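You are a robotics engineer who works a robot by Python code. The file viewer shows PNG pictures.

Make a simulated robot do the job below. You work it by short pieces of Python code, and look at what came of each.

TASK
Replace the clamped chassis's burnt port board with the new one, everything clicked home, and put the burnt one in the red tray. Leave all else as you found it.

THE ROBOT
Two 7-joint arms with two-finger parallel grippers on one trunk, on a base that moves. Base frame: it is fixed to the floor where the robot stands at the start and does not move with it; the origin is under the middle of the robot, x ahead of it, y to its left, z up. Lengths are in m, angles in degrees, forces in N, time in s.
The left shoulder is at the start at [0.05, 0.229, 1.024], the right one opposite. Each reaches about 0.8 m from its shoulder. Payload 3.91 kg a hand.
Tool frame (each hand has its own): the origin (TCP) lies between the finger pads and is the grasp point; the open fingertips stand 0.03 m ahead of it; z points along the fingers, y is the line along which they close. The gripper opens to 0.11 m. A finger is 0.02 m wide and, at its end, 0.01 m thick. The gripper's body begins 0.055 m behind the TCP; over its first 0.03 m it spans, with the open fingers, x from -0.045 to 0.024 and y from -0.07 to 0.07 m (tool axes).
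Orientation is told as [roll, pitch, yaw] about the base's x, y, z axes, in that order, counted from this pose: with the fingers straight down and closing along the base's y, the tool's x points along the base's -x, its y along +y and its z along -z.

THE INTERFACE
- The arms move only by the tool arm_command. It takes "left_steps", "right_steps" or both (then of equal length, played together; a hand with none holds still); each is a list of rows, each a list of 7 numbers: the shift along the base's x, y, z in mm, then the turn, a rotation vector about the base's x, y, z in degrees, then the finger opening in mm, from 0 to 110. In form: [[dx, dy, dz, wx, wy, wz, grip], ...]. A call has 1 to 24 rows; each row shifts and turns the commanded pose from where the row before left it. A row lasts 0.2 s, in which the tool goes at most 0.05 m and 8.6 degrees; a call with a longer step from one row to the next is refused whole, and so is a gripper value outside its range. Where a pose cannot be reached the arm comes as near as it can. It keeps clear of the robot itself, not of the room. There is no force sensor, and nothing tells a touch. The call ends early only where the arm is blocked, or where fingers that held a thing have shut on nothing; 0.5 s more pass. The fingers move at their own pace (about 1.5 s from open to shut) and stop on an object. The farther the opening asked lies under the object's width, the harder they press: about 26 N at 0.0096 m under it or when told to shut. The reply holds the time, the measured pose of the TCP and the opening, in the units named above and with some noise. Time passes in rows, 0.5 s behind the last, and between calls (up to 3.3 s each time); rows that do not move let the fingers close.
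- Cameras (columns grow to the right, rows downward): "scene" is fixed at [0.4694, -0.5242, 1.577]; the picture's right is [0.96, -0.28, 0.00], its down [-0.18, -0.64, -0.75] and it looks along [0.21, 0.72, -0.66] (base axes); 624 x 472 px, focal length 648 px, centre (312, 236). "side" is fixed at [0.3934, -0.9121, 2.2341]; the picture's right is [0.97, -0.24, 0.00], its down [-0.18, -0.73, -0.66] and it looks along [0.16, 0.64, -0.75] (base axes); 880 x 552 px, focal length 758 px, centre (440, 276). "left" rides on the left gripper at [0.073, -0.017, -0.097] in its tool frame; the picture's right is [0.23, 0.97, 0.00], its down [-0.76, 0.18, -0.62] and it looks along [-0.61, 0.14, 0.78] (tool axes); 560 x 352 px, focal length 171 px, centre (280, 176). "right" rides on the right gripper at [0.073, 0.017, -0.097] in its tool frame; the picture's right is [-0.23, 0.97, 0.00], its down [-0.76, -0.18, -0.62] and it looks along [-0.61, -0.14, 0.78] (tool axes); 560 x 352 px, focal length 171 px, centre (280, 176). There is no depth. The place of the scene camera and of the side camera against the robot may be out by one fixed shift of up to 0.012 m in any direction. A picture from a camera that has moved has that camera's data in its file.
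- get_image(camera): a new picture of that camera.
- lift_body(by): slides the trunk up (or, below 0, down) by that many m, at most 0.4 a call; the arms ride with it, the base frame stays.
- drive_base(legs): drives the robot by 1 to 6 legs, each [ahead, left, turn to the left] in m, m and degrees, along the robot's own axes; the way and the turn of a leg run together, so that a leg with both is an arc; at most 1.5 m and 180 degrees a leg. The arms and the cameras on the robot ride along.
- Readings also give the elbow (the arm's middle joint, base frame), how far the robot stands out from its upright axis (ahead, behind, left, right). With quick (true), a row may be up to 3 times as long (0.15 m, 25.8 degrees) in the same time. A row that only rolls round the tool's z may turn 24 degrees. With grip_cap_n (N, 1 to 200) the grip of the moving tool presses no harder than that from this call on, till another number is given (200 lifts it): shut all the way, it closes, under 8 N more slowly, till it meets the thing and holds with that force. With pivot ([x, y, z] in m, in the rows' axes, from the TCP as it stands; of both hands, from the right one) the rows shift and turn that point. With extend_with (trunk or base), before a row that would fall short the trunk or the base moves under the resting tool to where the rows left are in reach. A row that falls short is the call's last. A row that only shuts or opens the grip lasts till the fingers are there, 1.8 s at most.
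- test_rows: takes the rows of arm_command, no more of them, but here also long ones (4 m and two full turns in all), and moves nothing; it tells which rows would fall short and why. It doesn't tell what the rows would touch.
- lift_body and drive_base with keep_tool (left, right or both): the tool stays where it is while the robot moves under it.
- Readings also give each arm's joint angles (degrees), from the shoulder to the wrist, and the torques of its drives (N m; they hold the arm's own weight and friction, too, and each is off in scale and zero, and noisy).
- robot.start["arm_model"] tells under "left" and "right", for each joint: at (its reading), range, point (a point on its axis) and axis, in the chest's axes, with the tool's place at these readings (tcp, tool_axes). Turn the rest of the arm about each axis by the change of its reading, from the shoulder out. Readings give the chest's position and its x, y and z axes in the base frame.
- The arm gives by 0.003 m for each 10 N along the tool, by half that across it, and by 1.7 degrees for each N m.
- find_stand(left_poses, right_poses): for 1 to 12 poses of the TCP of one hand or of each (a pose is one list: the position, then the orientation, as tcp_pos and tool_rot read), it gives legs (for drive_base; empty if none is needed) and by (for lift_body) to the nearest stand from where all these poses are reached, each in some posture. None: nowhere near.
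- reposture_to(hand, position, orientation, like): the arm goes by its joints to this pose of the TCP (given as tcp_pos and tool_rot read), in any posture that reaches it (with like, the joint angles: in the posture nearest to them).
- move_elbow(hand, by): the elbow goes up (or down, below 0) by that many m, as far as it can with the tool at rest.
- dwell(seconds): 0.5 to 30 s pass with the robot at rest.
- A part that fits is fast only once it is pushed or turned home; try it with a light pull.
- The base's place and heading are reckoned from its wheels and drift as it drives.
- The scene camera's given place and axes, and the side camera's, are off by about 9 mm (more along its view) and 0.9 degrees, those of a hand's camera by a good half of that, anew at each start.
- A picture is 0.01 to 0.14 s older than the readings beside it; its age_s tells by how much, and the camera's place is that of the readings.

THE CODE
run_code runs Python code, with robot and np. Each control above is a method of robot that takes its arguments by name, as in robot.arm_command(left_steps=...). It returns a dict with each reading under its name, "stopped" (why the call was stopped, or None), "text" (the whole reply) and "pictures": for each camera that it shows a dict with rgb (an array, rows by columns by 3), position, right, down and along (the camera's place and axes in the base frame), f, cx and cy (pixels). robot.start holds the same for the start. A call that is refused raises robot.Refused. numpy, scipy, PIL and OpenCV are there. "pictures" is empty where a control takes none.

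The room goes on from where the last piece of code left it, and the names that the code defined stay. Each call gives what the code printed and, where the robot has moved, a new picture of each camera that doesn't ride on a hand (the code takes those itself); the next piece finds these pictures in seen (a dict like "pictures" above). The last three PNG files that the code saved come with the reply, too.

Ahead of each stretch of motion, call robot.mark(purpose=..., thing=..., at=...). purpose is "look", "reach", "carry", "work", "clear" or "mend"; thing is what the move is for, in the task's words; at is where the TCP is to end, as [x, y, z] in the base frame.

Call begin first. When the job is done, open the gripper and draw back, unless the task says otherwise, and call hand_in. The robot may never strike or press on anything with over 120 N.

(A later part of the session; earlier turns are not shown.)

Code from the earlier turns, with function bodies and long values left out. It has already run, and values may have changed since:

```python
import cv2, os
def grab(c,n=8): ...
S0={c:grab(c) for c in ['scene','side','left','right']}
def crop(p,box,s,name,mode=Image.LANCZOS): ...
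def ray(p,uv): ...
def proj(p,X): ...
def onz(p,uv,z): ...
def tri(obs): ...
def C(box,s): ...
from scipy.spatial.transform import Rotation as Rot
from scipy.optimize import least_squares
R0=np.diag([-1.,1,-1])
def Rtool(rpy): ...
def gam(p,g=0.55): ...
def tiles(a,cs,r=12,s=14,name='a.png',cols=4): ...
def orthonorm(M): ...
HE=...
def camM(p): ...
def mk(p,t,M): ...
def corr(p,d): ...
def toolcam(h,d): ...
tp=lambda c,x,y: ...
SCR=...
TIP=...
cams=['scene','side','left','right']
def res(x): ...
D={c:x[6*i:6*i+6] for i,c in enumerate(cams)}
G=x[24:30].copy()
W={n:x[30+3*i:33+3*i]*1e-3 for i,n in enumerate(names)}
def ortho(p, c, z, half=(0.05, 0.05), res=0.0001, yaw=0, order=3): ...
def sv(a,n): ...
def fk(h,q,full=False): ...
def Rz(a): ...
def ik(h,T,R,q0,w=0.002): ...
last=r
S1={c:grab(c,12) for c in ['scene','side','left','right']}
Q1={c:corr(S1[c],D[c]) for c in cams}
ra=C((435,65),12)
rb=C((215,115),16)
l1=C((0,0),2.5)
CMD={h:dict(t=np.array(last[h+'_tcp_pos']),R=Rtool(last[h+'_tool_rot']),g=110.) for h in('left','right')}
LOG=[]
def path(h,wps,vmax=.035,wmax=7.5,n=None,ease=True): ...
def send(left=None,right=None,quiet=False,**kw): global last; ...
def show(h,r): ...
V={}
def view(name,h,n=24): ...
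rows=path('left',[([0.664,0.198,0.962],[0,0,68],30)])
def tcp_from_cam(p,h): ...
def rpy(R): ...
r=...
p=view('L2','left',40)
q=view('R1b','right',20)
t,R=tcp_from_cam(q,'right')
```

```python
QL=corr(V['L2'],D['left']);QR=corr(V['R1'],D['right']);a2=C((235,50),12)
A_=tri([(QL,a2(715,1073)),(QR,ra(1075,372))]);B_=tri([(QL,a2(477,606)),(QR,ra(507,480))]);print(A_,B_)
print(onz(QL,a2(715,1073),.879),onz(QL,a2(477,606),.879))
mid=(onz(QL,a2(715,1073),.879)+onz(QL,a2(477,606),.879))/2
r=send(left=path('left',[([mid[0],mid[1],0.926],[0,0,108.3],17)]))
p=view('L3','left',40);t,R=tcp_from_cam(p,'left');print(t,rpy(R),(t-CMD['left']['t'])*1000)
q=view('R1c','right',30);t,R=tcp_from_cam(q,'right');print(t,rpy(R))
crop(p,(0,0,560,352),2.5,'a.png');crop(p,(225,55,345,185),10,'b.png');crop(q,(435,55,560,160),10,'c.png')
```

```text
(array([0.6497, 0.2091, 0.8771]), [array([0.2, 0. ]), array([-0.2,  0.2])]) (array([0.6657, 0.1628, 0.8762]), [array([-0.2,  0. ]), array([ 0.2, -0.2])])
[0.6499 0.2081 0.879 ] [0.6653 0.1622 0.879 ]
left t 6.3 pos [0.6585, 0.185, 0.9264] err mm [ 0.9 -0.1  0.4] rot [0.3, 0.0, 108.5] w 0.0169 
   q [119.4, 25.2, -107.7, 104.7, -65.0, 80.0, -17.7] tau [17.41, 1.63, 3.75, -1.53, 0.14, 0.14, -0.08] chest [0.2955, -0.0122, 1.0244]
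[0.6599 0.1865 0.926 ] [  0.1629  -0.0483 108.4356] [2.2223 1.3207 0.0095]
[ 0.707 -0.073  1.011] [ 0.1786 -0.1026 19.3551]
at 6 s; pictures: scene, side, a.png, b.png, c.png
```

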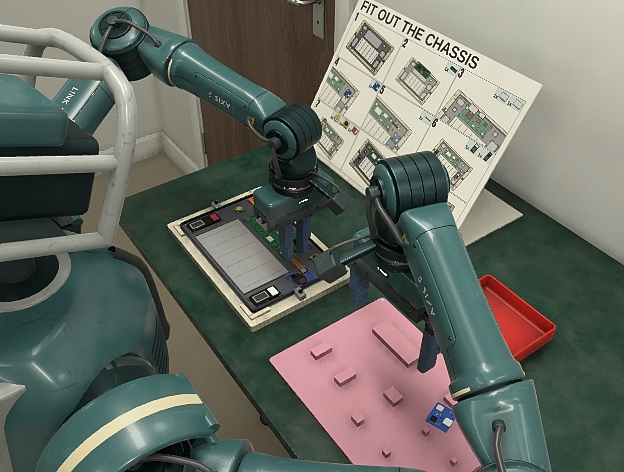

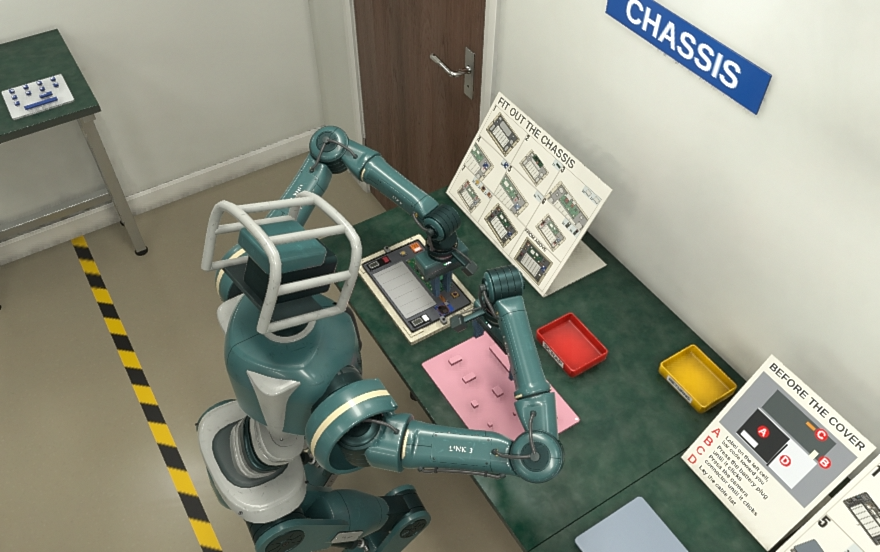

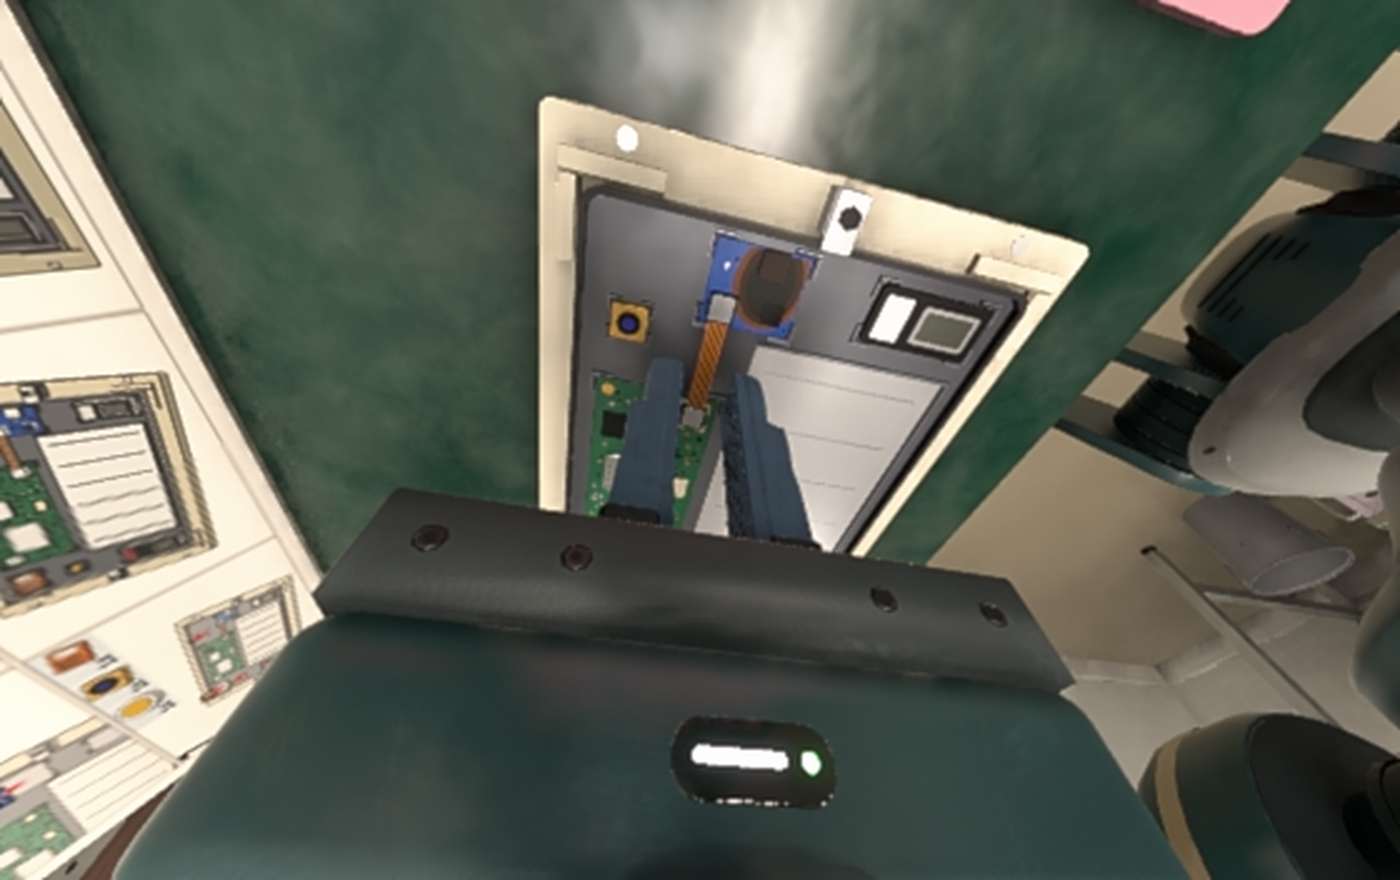

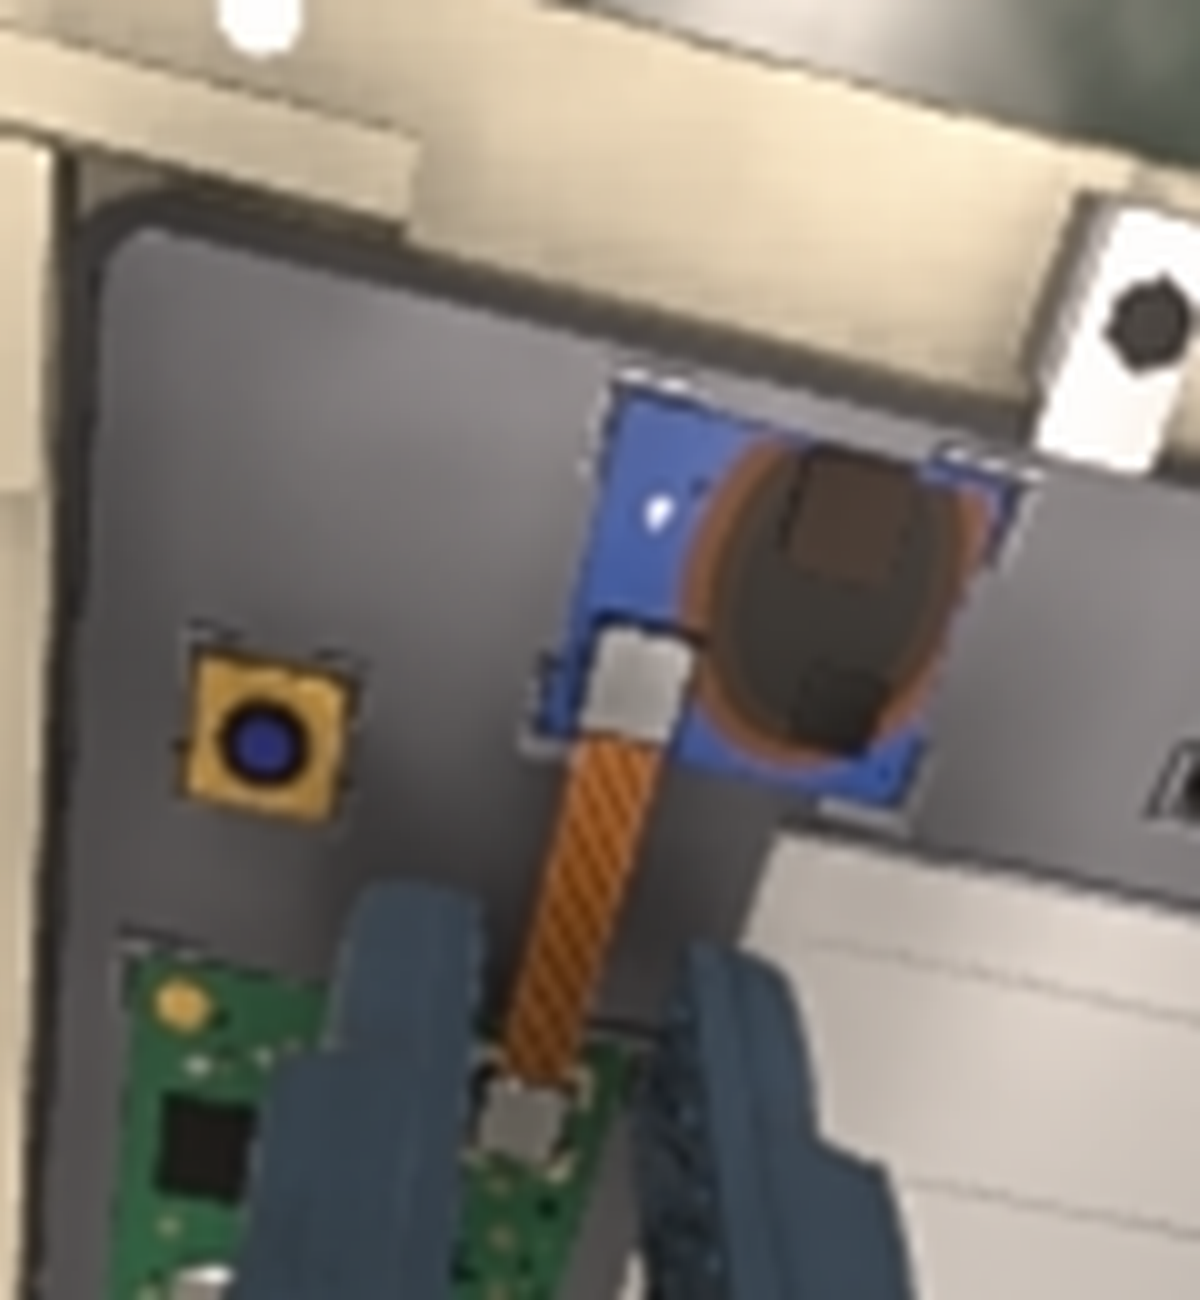

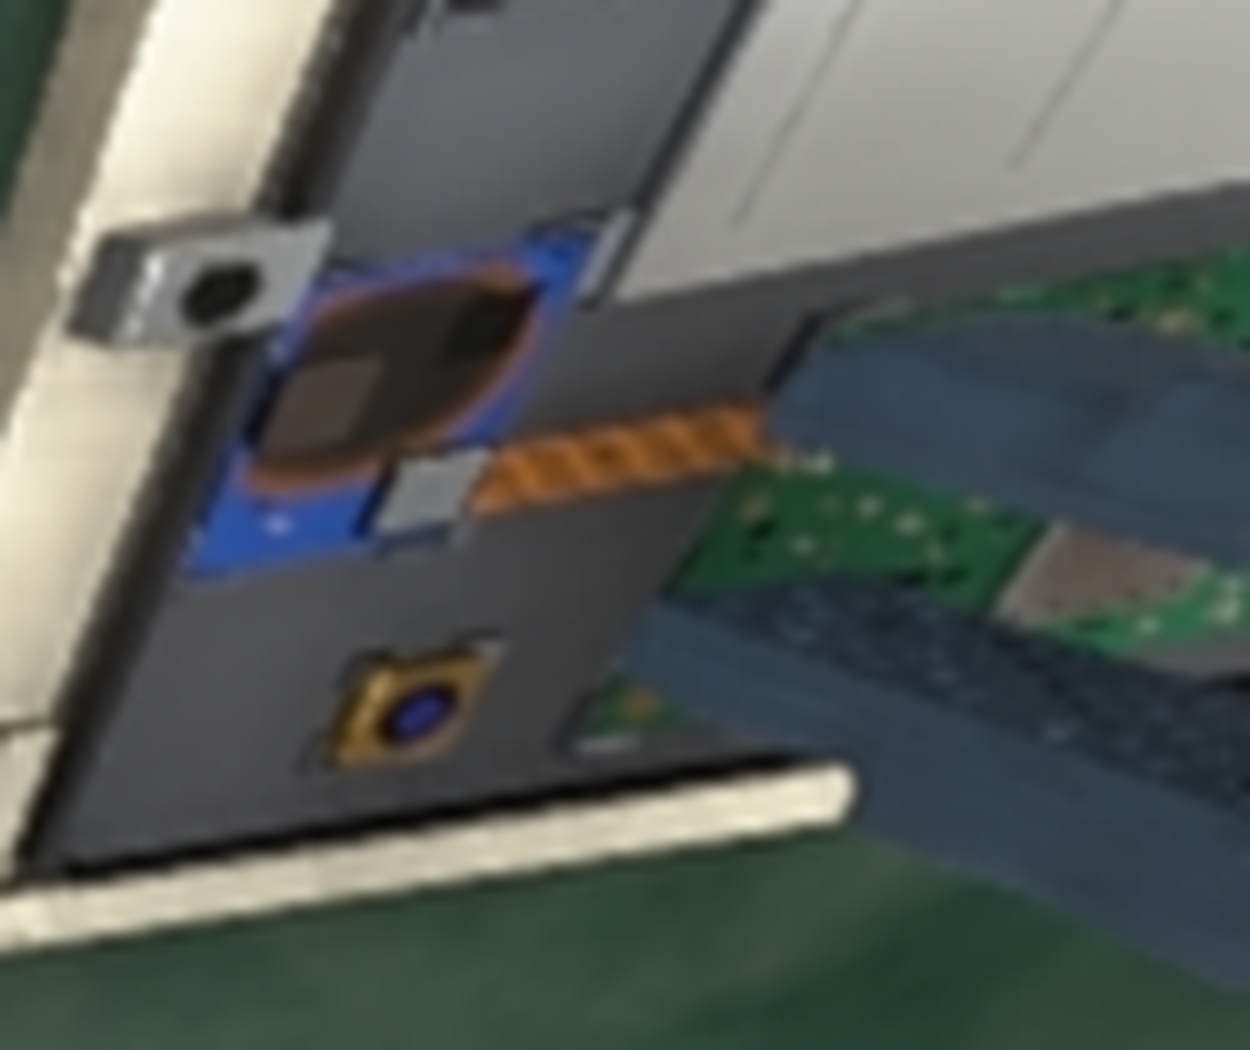

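```python
TH=18.5;RT=Rz(TH)
V['L0']=dict(S0['left'],hand='left');V['SC']=dict(S0['scene'],hand=None);V['SI']=dict(S1['side'],hand=None)
off=np.array([-.0062,.003,-.002])
CAM={k:corr(V[k],D[V[k]['hand']]) for k in ['L1','L2','L3','R1','R1c']}
for k,c in(('L0','left'),('SC','scene'),('SI','side')):
    CAM[k]=corr(V[k],D[c]);CAM[k]['position']=CAM[k]['position']+off
b3=C((225,55),10);f25=C((0,0),2.5)
F={} # name:(X, half size m, ref view)
def addf(n,v,uv,z,hs): F[n]=[onz(CAM[v],uv,z),hs,v]
addf('lens','L3',b3(264,743),.878,.0045)
addf('chip','L2',f25(692,393),.874,.009)
addf('gold','L3',b3(183,1003),.873,.004)
addf('plugA','L2',a2(715,1073),.877,.006)
addf('plugB','L3',b3(638,685),.877,.006)
addf('spot','L3',b3(657,512),.873,.0035)
addf('clamp','L3',b3(1149,322),.884,.0045)
addf('scr1','L3',f25(627,138),.870,.005)
addf('scr2','L3',f25(1020,243),.870,.005)
addf('spk','L3',f25(891,318),.877,.012)
addf('spk2','L3',f25(945,332),.877,.012)
addf('bat1','L3',b3(779,833),.873,.0035)
addf('bat2','L3',f25(947,384),.873,.005)
addf('bat3','L2',f25(841,492),.873,.007)
addf('bat4','L2',f25(981,449),.873,.007)
addf('red','L2',f25(904,501),.877,.011)
addf('spk3','L2',f25(962,485),.877,.012)
addf('stud','L2',f25(355,34),.863,.005)
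addf('white2','L1',f25(760,106),.875,.009)
addf('yellow','L1',f25(842,42),.877,.007)
addf('gold2','L1',f25(788,22),.873,.0045)
addf('scr3','L1',f25(859,154),.870,.005)
addf('shield','L2',f25(722,428),.876,.014)
addf('nchip','R1',rb(458,360),.865,.0065)
addf('nsock','R1',rb(586,513),.865,.006)
F['white1']=[W['white1']+off+[0,0,-.002],.009,'SC']
def gray(a): return (a@np.array([.4,.4,.2],np.float32))
def patch(c,X,hs,res=.0002): return ortho(c,X,X[2],(hs,hs),res,TH)
def match(c,cref,X,hs,sr=.004,res=.0002):
    hs=round(hs/res)*res;sr=round(sr/res)*res
    T=patch(cref,X,hs,res);I=patch(c,X,hs+sr,res)
    T=cv2.GaussianBlur(T,(0,0),2);I=cv2.GaussianBlur(I,(0,0),2)
    m=cv2.matchTemplate(I,T,cv2.TM_CCOEFF_NORMED);i,j=np.unravel_index(m.argmax(),m.shape)
    if not(0<i<m.shape[0]-1 and 0<j<m.shape[1]-1):return None,0
    di=.5*(m[i-1,j]-m[i+1,j])/(m[i-1,j]-2*m[i,j]+m[i+1,j]);dj=.5*(m[i,j-1]-m[i,j+1])/(m[i,j-1]-2*m[i,j]+m[i,j+1])
    d=RT@np.array([sr-(i+di)*res,sr-(j+dj)*res,0]);return proj(c,X+d),float(m[i,j])
def inview(c,X,m=5):
    if (X-c['position'])@c['along']<.02:return False
    uv=proj(c,X);H,Wd=c['rgb'].shape[:2];return m<uv[0]<Wd-m and m<uv[1]<H-m
def matchall(views,sr=.005,thr=.8,feats=None):
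    O=[]
    for n in (feats or F):
        X,hs,ref=F[n]
        for v in views:
            if v==ref:O.append((n,v,proj(CAM[v],X),1.));continue
            if not inview(CAM[v],X):continue
            uv,s=match(CAM[v],CAM[ref],X,hs,sr)
            if s>thr:O.append((n,v,uv,s))
    return O
def sheet(views,feats,name,O=None):
    im=np.zeros((len(views)*110,len(feats)*110,3),np.float32)
    for i,v in enumerate(views):
        for j,n in enumerate(feats):
            X,hs,_=F[n]
            if inview(CAM[v],X):
                a=cv2.resize(patch(CAM[v],X,hs*1.5),(108,108));cv2.drawMarker(a,(54,54),(255,0,0) if O is None or any(o[0]==n and o[1]==v for o in O) else (0,255,255),0,8);im[i*110:i*110+108,j*110:j*110+108]=a
    sv(im,name)
VS=['L0','L1','L2','L3','R1','R1c','SC','SI']
O=matchall(VS);print(len(O))
fs=list(F);sheet(VS,fs[:13],'a.png',O);sheet(VS,fs[13:],'b.png',O)
tiles([gam(V['L3'])]*2+[gam(V['L2'])]*2+[gam(V['L1'])]*2+[gam(V['R1'])]*2+[gam(V['R1c'])]*2,[(270,148),(297,154),(261,148),(303,157),(215,143),(340,167),(225,168),(358,144),(520,95),(506,118)],r=14,s=12,name='c.png')
```

```text
105
at 6 s; pictures: a.png, b.png, c.png
```

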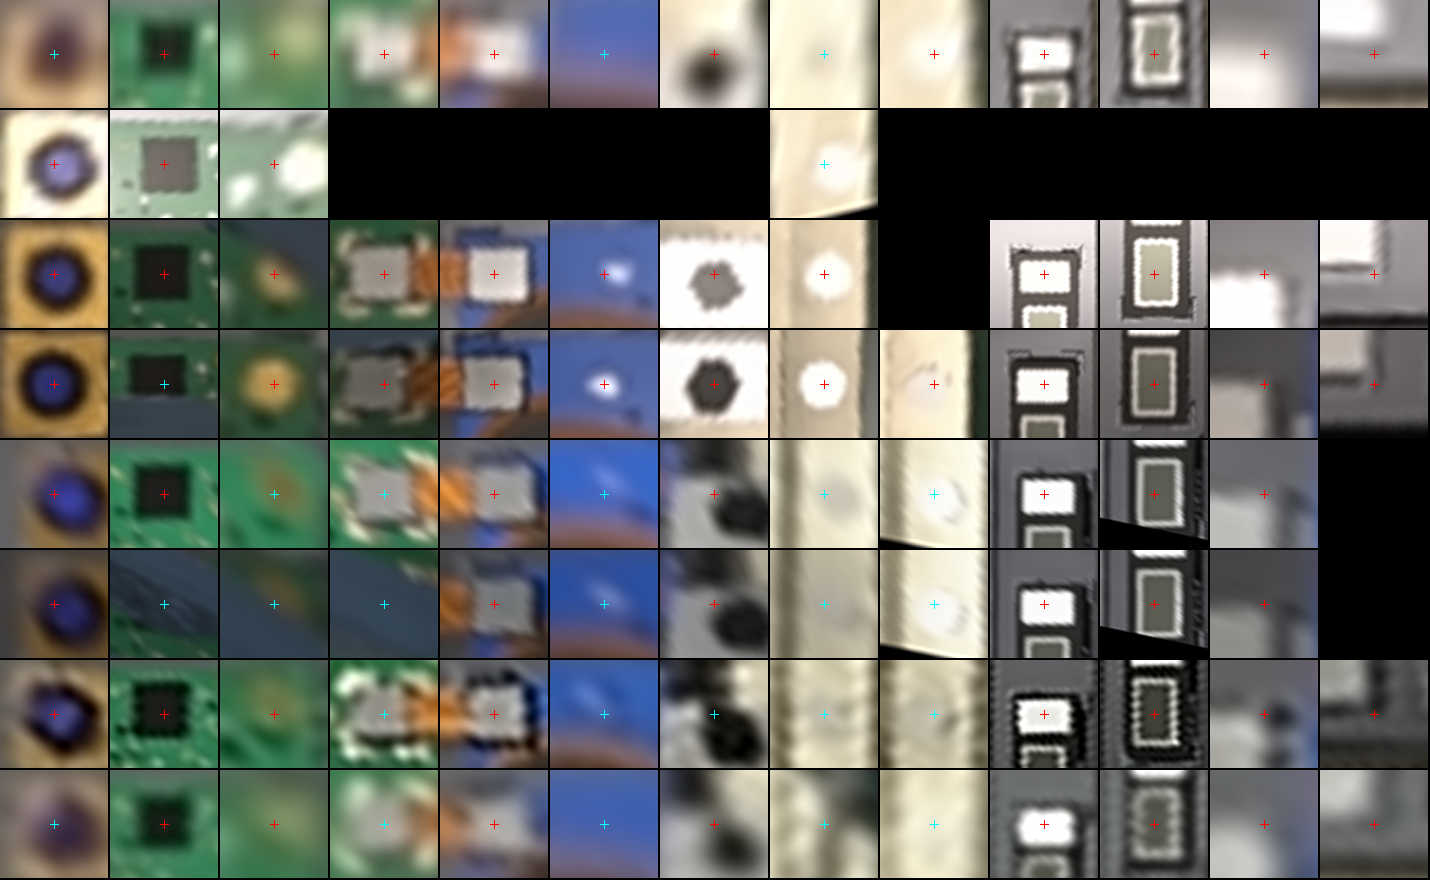

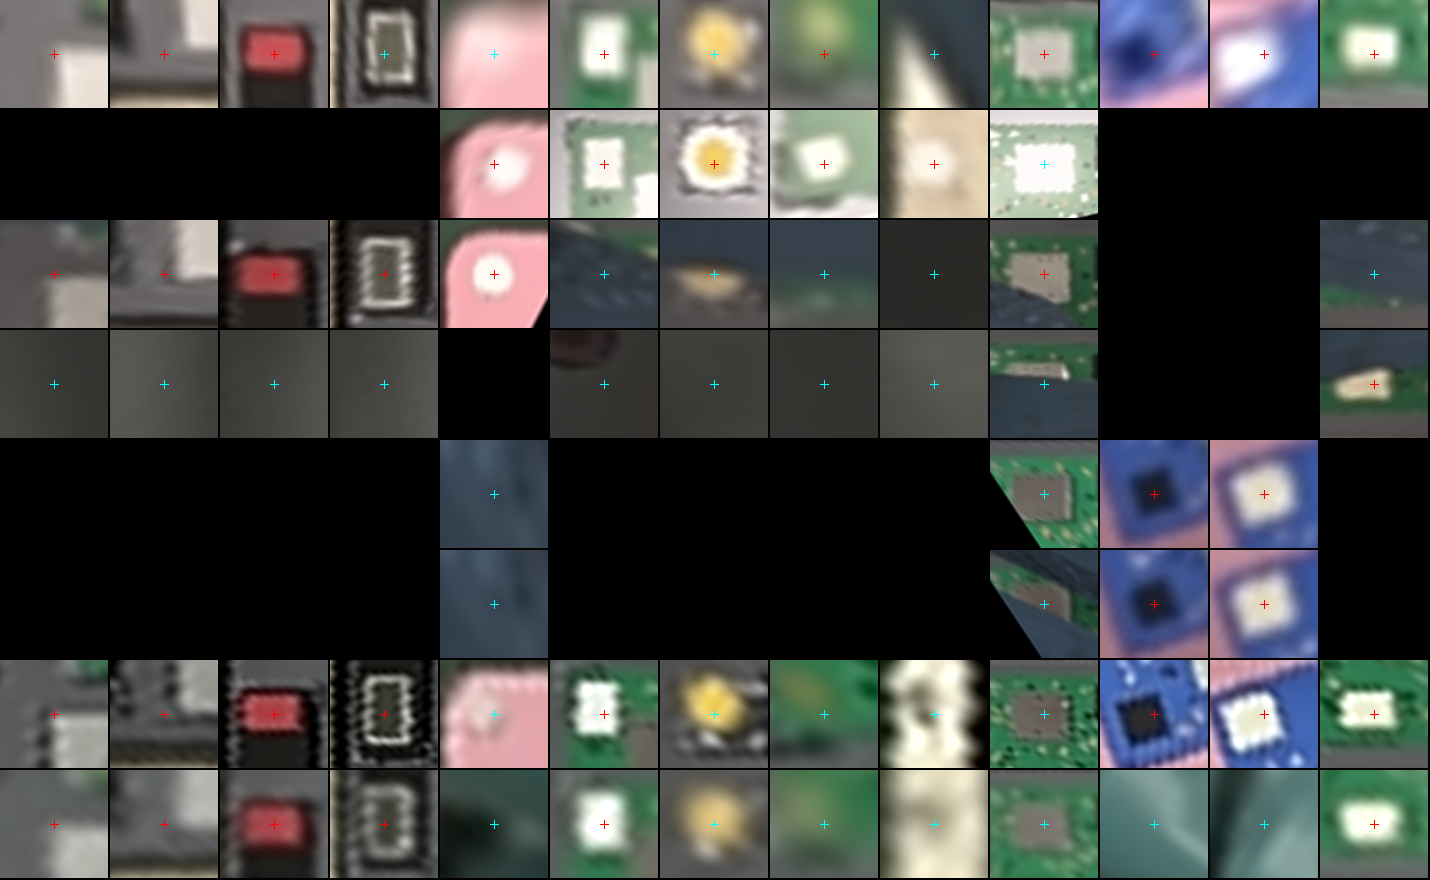

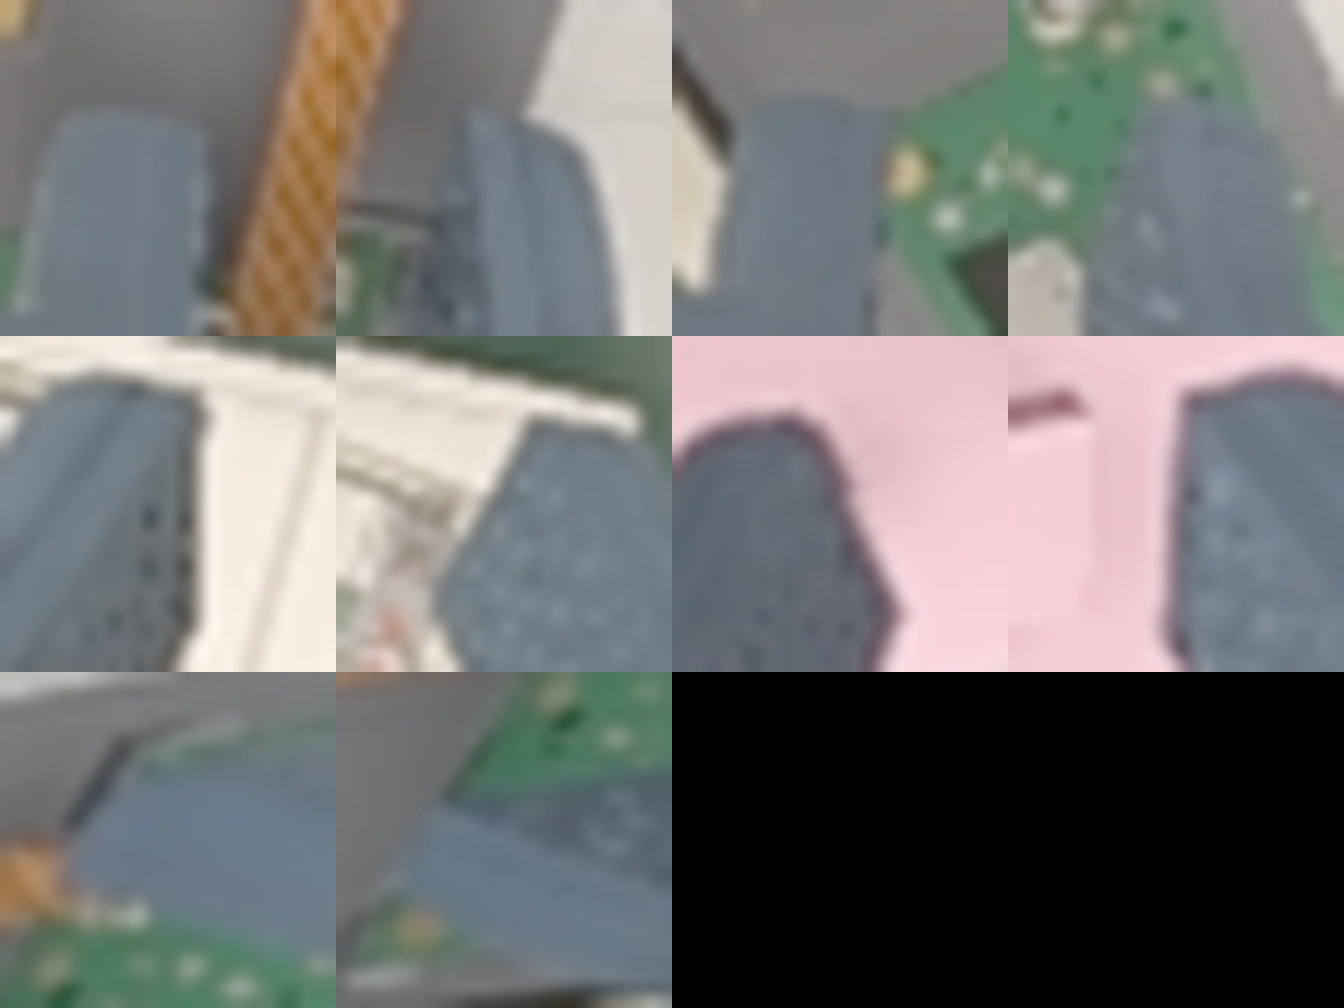

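```python
tq=lambda c,x,y:np.array([c[0]-14+(x%336)/12,c[1]-14+(y%336)/12])
# fingertip pad corners in own camera: (hand, sx, y, uv)
TOBS=[('left',1,-.055,tq((215,143),206,398)),('left',-1,-.055,tq((215,143),203,630)),('left',1,.055,tq((340,167),529,415)),('left',-1,.055,tq((340,167),432,598)),
 ('left',1,-.0085,tq((270,148),206,124)),('left',1,.0085,tq((297,154),468,108)),('left',1,-.015,tq((261,148),895,108)),('left',1,.015,tq((303,157),1146,93)),
 ('right',1,-.055,tq((225,168),803,408)),('right',-1,-.055,tq((225,168),903,614)),('right',1,.055,tq((358,144),1181,393)),('right',-1,.055,tq((358,144),1164,640))]
for h in TIP:
    for (sx,y),uv in zip([(1,-.055),(-1,-.055),(1,.055),(-1,.055)],TIP[h]):TOBS.append((h,sx,y,uv))
XOBS=[('R1c','L3',1,-.0085,tq((506,118),440,803))]
BAD={('gold','L2'),('shield','L2'),('white1','L3'),('gold','L1'),('scr2','L0'),('spot','L2')}
F['shield'][2]='SC';F['white2'][2]='SC';F['yellow'][2]='SC'
for k in ['scr2','scr3','gold2','spot']:F.pop(k,None)
FIX={k:CAM[k] for k in('SC','SI')}
def wshift(p,d,c=np.array([.65,.18,0])):
    R=Rz(d[2]);return mk(p,R@(p['position']-c)+c+[d[0]*1e-3,d[1]*1e-3,0],R@camM(p))
def BA(O,views,verbose=True):
    global G,DRIFT
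    O=[o for o in O if (o[0],o[1]) not in BAD and o[1] in views]
    fs=[n for n in F if sum(o[0]==n for o in O)>=2];O=[o for o in O if o[0] in fs]
    byv={v:(np.array([fs.index(o[0]) for o in O if o[1]==v],int),np.array([o[2] for o in O if o[1]==v]).reshape(-1,2)) for v in views}
    nv=len(views)
    def unpack(x):
        Dh={'left':x[0:6],'right':x[6:12]};g=x[12:18]*1e-3;dr=x[18:21];dv=x[21:21+6*nv].reshape(-1,6);X=x[21+6*nv:].reshape(-1,3)*1e-3
        Cs={}
        for v,d in zip(views,dv):
            if v in FIX:Cs[v]=corr(FIX[v],d)
            else:
                c=corr(corr(V[v],d),Dh[V[v]['hand']]);Cs[v]=wshift(c,dr) if v=='L0' else c
        return Dh,g,dr,dv,X,Cs
    def f(x):
        Dh,g,dr,dv,X,Cs=unpack(x);r=[]
        for h in Dh:r.append(Dh[h]/np.array([4,4,6,.5,.5,.5]))
        r.append(dr/np.array([10,10,1]))
        for v,d in zip(views,dv):
            r.append(d/(np.array([6,6,6,.4,.4,.4]) if v in FIX else np.array([.25,.25,.25,.04,.04,.04])))
            i,uv=byv[v];r.append(((proj(Cs[v],X[i])-uv)/.2).ravel())
        tc={h:toolcam(h,Dh[h]) for h in Dh}
        for h,sx,y,uv in TOBS:r.append((proj(tc[h],np.array([sx*g[0],y,g[1]]))-uv)/.35)
        for h in Dh:r.append(((proj(tc[h],np.array([[g[2],y,g[5]] for y in(-g[3],-g[4],g[4],g[3])]))-np.array(SCR[h]))/.25).ravel())
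        for v,vh,sx,y,uv in XOBS:
            t,R=tcp_from_cam(corr(V[vh],dv[views.index(vh)]),V[vh]['hand']);r.append((proj(Cs[v],t+R@[sx*g[0],y,g[1]])-uv)/.5)
        r.append([(g[1]-.03)/.001])
        z=lambda n:X[fs.index(n),2]
        for grp in [['bat1','bat2','bat3','bat4'],['spk','red'],['spk2','spk3'],['white1','white2']]:
            r.append([(z(n)-z(grp[0]))/.0003 for n in grp[1:]])
        return np.concatenate(r)
    x0=np.r_[D['left'],D['right'],G,-6,3,0,np.zeros(6*nv),np.array([F[n][0] for n in fs]).ravel()*1e3]
    so=least_squares(f,x0,loss='soft_l1',f_scale=1.5,max_nfev=25);Dh,g,dr,dv,X,Cs=unpack(so.x)
    sd=np.sqrt(np.diag(np.linalg.pinv(so.jac.T@so.jac)))
    D.update(Dh);G=g*1e3;CAM.update(Cs)
    for n,Xi in zip(fs,X):F[n][0]=Xi
    if verbose:
        print('cost',so.cost,len(so.fun)-len(x0));print(Dh,sd[:12]);print('G',G,sd[12:18],'drift',dr)
        for v,d in zip(views,dv):
            i,uv=byv[v];e=np.linalg.norm(proj(Cs[v],X[i])-uv,axis=1);print(v,np.round(d,2),len(i),np.round(np.median(e),2),[(fs[k],round(ee,1)) for k,ee in zip(i,e) if ee>.6])
        for k,n in enumerate(fs):print(n,F[n][0],'uv',np.round(RT.T@F[n][0]*1000,1),np.round(sd[21+6*nv+3*k:24+6*nv+3*k],2))
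import time;t0=time.time()
BA(matchall(VS),VS,False);O=matchall(VS,.002,.75);BA(O,VS);print(time.time()-t0)
```

```text
cost 74.98940452446637 192
{'left': array([-1.1252, -1.3764, -7.1413,  0.4251, -0.0934,  0.2323]), 'right': array([-5.5587, -6.1979,  4.0606, -0.3899, -0.1612, -1.0026])} [0.2503 0.6495 0.7945 0.0882 0.088  0.0557 0.1524 0.6588 0.7913 0.1132 0.0596 0.0485]
G [  9.3072  29.8127  22.5442  45.4572  24.9468 -62.4999] [0.0965 0.9727 0.4568 0.3414 0.1947 1.0203] drift [-8.1711  2.5897  0.1129]
L0 [ 0.   -0.04  0.04  0.   -0.02 -0.01] 18 0.12 []
L1 [ 0.3   0.04  0.14 -0.02  0.04  0.03] 4 0.09 []
L2 [-0.25  0.02 -0.14  0.01 -0.02 -0.01] 15 0.1 [('bat1', np.float64(0.8))]
L3 [ 0.21 -0.68 -0.32  0.02  0.03 -0.01] 10 0.14 [('bat1', np.float64(0.7))]
R1 [ 0.21 -0.12 -0.15  0.02  0.02  0.01] 10 0.06 []
R1c [ 0.15 -0.01 -0.01  0.    0.01  0.01] 8 0.13 [('bat1', np.float64(0.7))]
SC [ 5.96  2.75 -3.52  0.15 -0.32 -0.13] 18 0.08 []
SI [ 2.    4.93 -2.74  0.17 -0.06 -0.3 ] 15 0.1 []
lens [0.6921 0.185  0.8769] uv [715.  -44.2 876.9] [0.26 0.31 1.1 ]
chip [0.6752 0.2308 0.8753] uv [713.5   4.7 875.3] [0.29 0.37 1.11]
gold [0.6871 0.2156 0.8751] uv [720.  -13.5 875.1] [0.31 0.51 1.2 ]
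plugA [0.6501 0.2084 0.8775] uv [682.6  -8.6 877.5] [0.29 0.4  1.14]
plugB [0.6657 0.1625 0.8773] uv [682.9 -57.1 877.3] [0.26 0.3  1.1 ]
clamp [0.6489 0.1167 0.8807] uv [652.4 -95.3 880.7] [0.26 0.25 1.07]
scr1 [0.7172 0.1356 0.87  ] uv [723.1 -98.9 870. ] [0.35 0.3  1.63]
spk [0.6103 0.1333 0.8766] uv [621.1 -67.2 876.6] [0.28 0.28 1.07]
spk2 [0.5893 0.1266 0.8766] uv [599.  -66.9 876.6] [0.29 0.28 1.07]
bat1 [0.6434 0.169  0.8737] uv [663.8 -43.9 873.7] [0.29 0.4  1.09]
bat2 [0.5666 0.1415 0.8735] uv [582.2 -45.6 873.5] [0.36 0.32 1.09]
bat3 [0.5957 0.3179 0.8736] uv [665.7 112.5 873.6] [0.38 0.6  1.12]
bat4 [0.5179 0.2954 0.8737] uv [584.9 115.8 873.7] [0.42 0.54 1.11]
red [0.5574 0.3287 0.8766] uv [632.9 134.9 876.6] [0.41 0.57 1.09]
spk3 [0.525  0.3195 0.8769] uv [599.2 136.4 876.9] [0.43 0.58 1.1 ]
stud [0.7652 0.0798 0.8642] uv [ 750.9 -167.1  864.2] [0.52 0.35 1.36]
white2 [0.6458 0.3175 0.876 ] uv [713.1  96.1 876. ] [0.35 0.46 1.16]
yellow [0.5996 0.3399 0.8774] uv [676.4 132.1 877.4] [0.5  0.92 1.41]
nchip [ 0.753  -0.1302  0.8641] uv [ 672.8 -362.4  864.1] [0.55 0.37 1.31]
nsock [ 0.7678 -0.118   0.8642] uv [ 690.7 -355.5  864.2] [0.58 0.36 1.32]
white1 [0.6336 0.2485 0.876 ] uv [679.7  34.6 876. ] [0.39 0.54 1.17]
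5.905662536621094
at 6 s; pictures: none, as the robot has not moved
```

```python
def U(u,v,z): return RT@np.array([u,v,z])*1e-3
def toU(X): return RT.T@np.asarray(X)*1000
def top(c,u,v,z,hu=30,hv=50,s=10,g=1.0,grid=10,label=''):
    a=ortho(c,U(u,v,z),z*1e-3,(hu*1e-3,hv*1e-3),1e-3/s,TH);a=(255*(np.clip(a,0,255)/255)**g).astype(np.uint8).copy()
    if grid:
        for uu in np.arange(np.ceil((u-hu)/grid)*grid,u+hu,grid):
            y=int((u+hu-uu)*s);cv2.putText(a,f'{uu:.0f}',(2,y+4),0,.4,(0,255,255))
            for vv in np.arange(np.ceil((v-hv)/grid)*grid,v+hv,grid):
                x=int((v+hv-vv)*s);cv2.drawMarker(a,(x,y),(0,255,255),0,5)
        for vv in np.arange(np.ceil((v-hv)/grid)*grid,v+hv,grid):cv2.putText(a,f'{vv:.0f}',(int((v+hv-vv)*s)-14,12),0,.4,(0,255,255))
    cv2.putText(a,label,(40,32),0,.6,(255,255,0),2)
    return a
def quad(views,u,v,z,name,hu=30,hv=35,s=10,g=.8,cols=2,**k):
    T=[top(CAM[x],u,v,z,hu,hv,s,g,label=x,**k) for x in views]
    while len(T)%cols:T.append(T[0]*0)
    sv(np.vstack([np.hstack(T[i:i+cols]) for i in range(0,len(T),cols)]),name)
quad(['L2','L3','R1','SC'],670,-72,874.3,'a.png')
quad(['L2','L3','R1','SC'],683,-32,877.2,'b.png',hu=25)
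for v in VS:print(v,toU(CAM[v]['position']))
```

```text
L0 [ 469.2414   14.0682 1196.7598]
L1 [ 722.1495   62.5944 1196.736 ]
L2 [ 656.9876  -97.0238 1062.7443]
L3 [ 704.1444 -111.6432 1027.3451]
R1 [ 569.7073 -282.7439 1100.6781]
R1c [ 570.3455 -282.9925 1100.7395]
SC [ 279.4978 -653.8149 1578.9569]
SI [  80.6903 -976.5025 2222.092 ]
at 6 s; pictures: a.png, b.png
```

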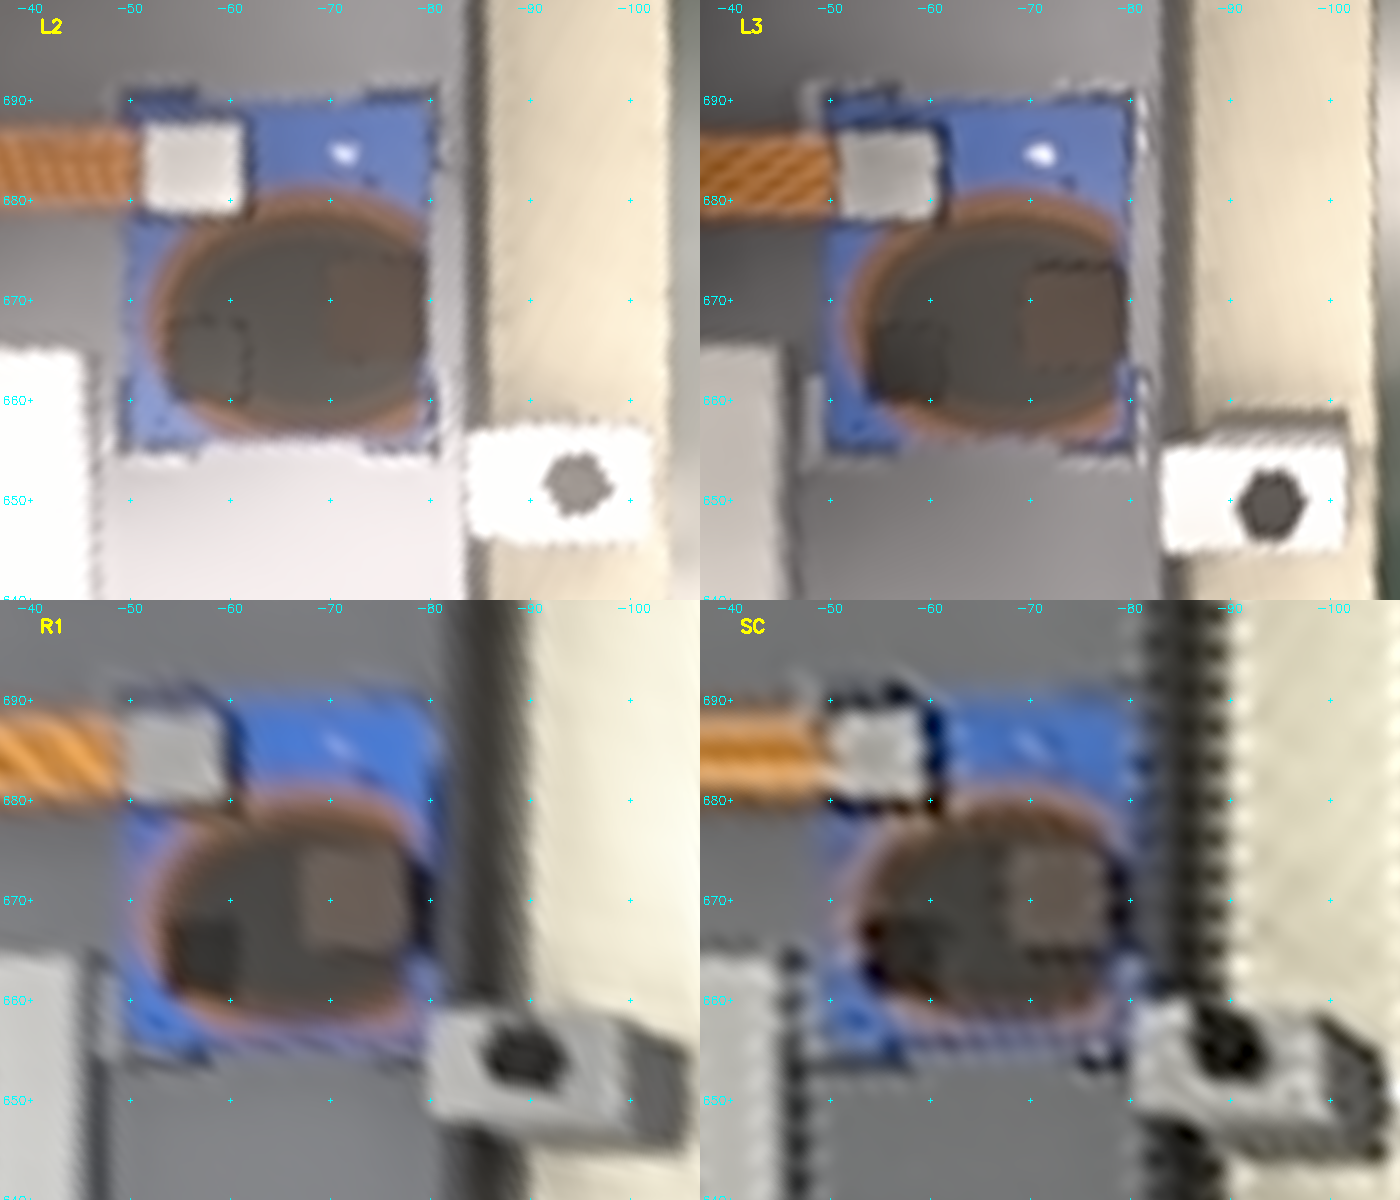

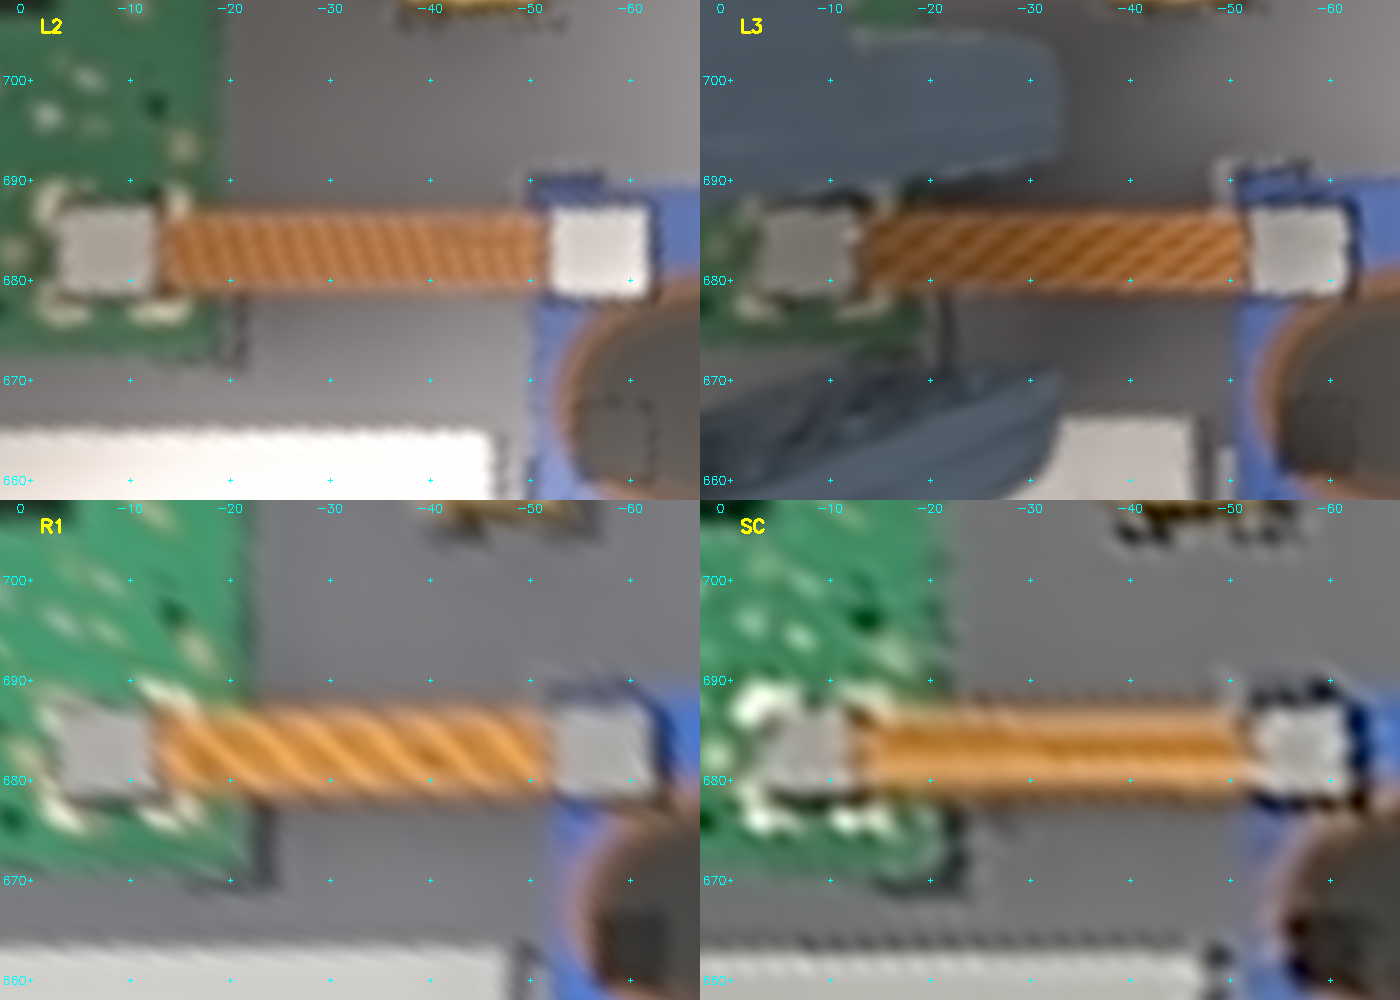

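```python
TIPZ=G[1]
def now(h):
    p=robot.get_image(camera=h)['pictures'][h];t,R=tcp_from_cam(p,h);return t,R
def rep(h):
    t,R=now(h);print(h,'tip uvz',np.round(toU(t+R@[0,0,TIPZ*1e-3]),2),'rpy',np.round(rpy(R),2),'err uvz',np.round(toU(t-CMD[h]['t']),2))
def locate(name,feats,sr=.003,thr=.78,verbose=True):
    p=V[name];h=p['hand'];c0=corr(p,D[h]);c=c0
    for it in range(2):
        ob=[]
        for n in feats:
            X,hs,ref=F[n]
            if inview(c,X):
                uv,s=match(c,CAM[ref],X,hs,sr)
                if s>thr:ob.append((n,X,uv))
        if not ob:break
        Xs=np.array([o[1] for o in ob]);uvs=np.array([o[2] for o in ob])
        so=least_squares(lambda d:np.r_[((proj(corr(corr(p,d),D[h]),Xs)-uvs)/.2).ravel(),d/np.array([.7,.7,.7,.06,.06,.06])],np.zeros(6),loss='soft_l1')
        c=corr(corr(p,so.x),D[h])
    CAM[name]=c
    t0,R0_=tcp_from_cam(p,h);t,R=tcp_from_cam(corr(p,so.x),h) if ob else (t0,R0_);p['T']=(t,R)
    if verbose:print(name,'tip seen',np.round(toU(t+R@[0,0,TIPZ*1e-3]),2),'read',np.round(toU(t0+R0_@[0,0,TIPZ*1e-3]),2),'cmd',np.round(toU(p['cmd']['t']+p['cmd']['R']@[0,0,TIPZ*1e-3]),2),'rpy',np.round(rpy(R),2),[(o[0],round(float(np.linalg.norm(proj(c,o[1])-o[2])),2)) for o in ob])
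    return c
def tipT(u,v,z): return U(u,v,z+TIPZ)
rep('left')
r=send(left=path('left',[(tipT(682.8-1.2,-34,874.5),[0,0,108.5],None)],n=4))
view('L4','left',24);locate('L4',['lens','gold','plugB','spk','spk2','clamp','bat2'])
view('R1d','right',20);locate('R1d',['spk','spk2','plugB','clamp','nchip','nsock'])
crop(gam(V['L4'],.8),(225,70,345,190),9,'a.png');crop(gam(V['R1d'],.8),(435,55,560,160),9,'b.png')
```

```text
left tip uvz [684.83 -32.53 896.2 ] rpy [  0.16  -0.05 108.44] err uvz [2.53 0.55 0.01]
left t 7.4 pos [0.6573, 0.1843, 0.9054] err mm [0.1 0.3 1.1] rot [0.2, 0.0, 108.4] w 0.0169 
   q [117.5, 25.0, -108.9, 105.9, -67.3, 77.8, -16.7] tau [15.41, 1.21, 2.7, -1.11, 0.06, -0.07, 0.02] chest [0.2954, -0.0123, 1.0245]
L4 tip seen [683.9  -34.35 876.1 ] read [682.07 -34.79 875.57] cmd [681.6 -34.  874.5] rpy [  0.07  -0.06 108.27] [('lens', 0.11), ('gold', 0.09), ('plugB', 0.16), ('spk', 0.03), ('spk2', 0.04), ('clamp', 0.06), ('bat2', 0.24)]
R1d tip seen [ 647.23 -293.09  981.23] read [ 647.14 -293.48  981.29] cmd [ 646.72 -292.82  980.69] rpy [ 0.18 -0.12 19.36] [('spk', 0.38), ('spk2', 0.16), ('plugB', 0.1), ('clamp', 0.25), ('nchip', 0.05), ('nsock', 0.06)]
at 7 s; pictures: scene, side, a.png, b.png
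```

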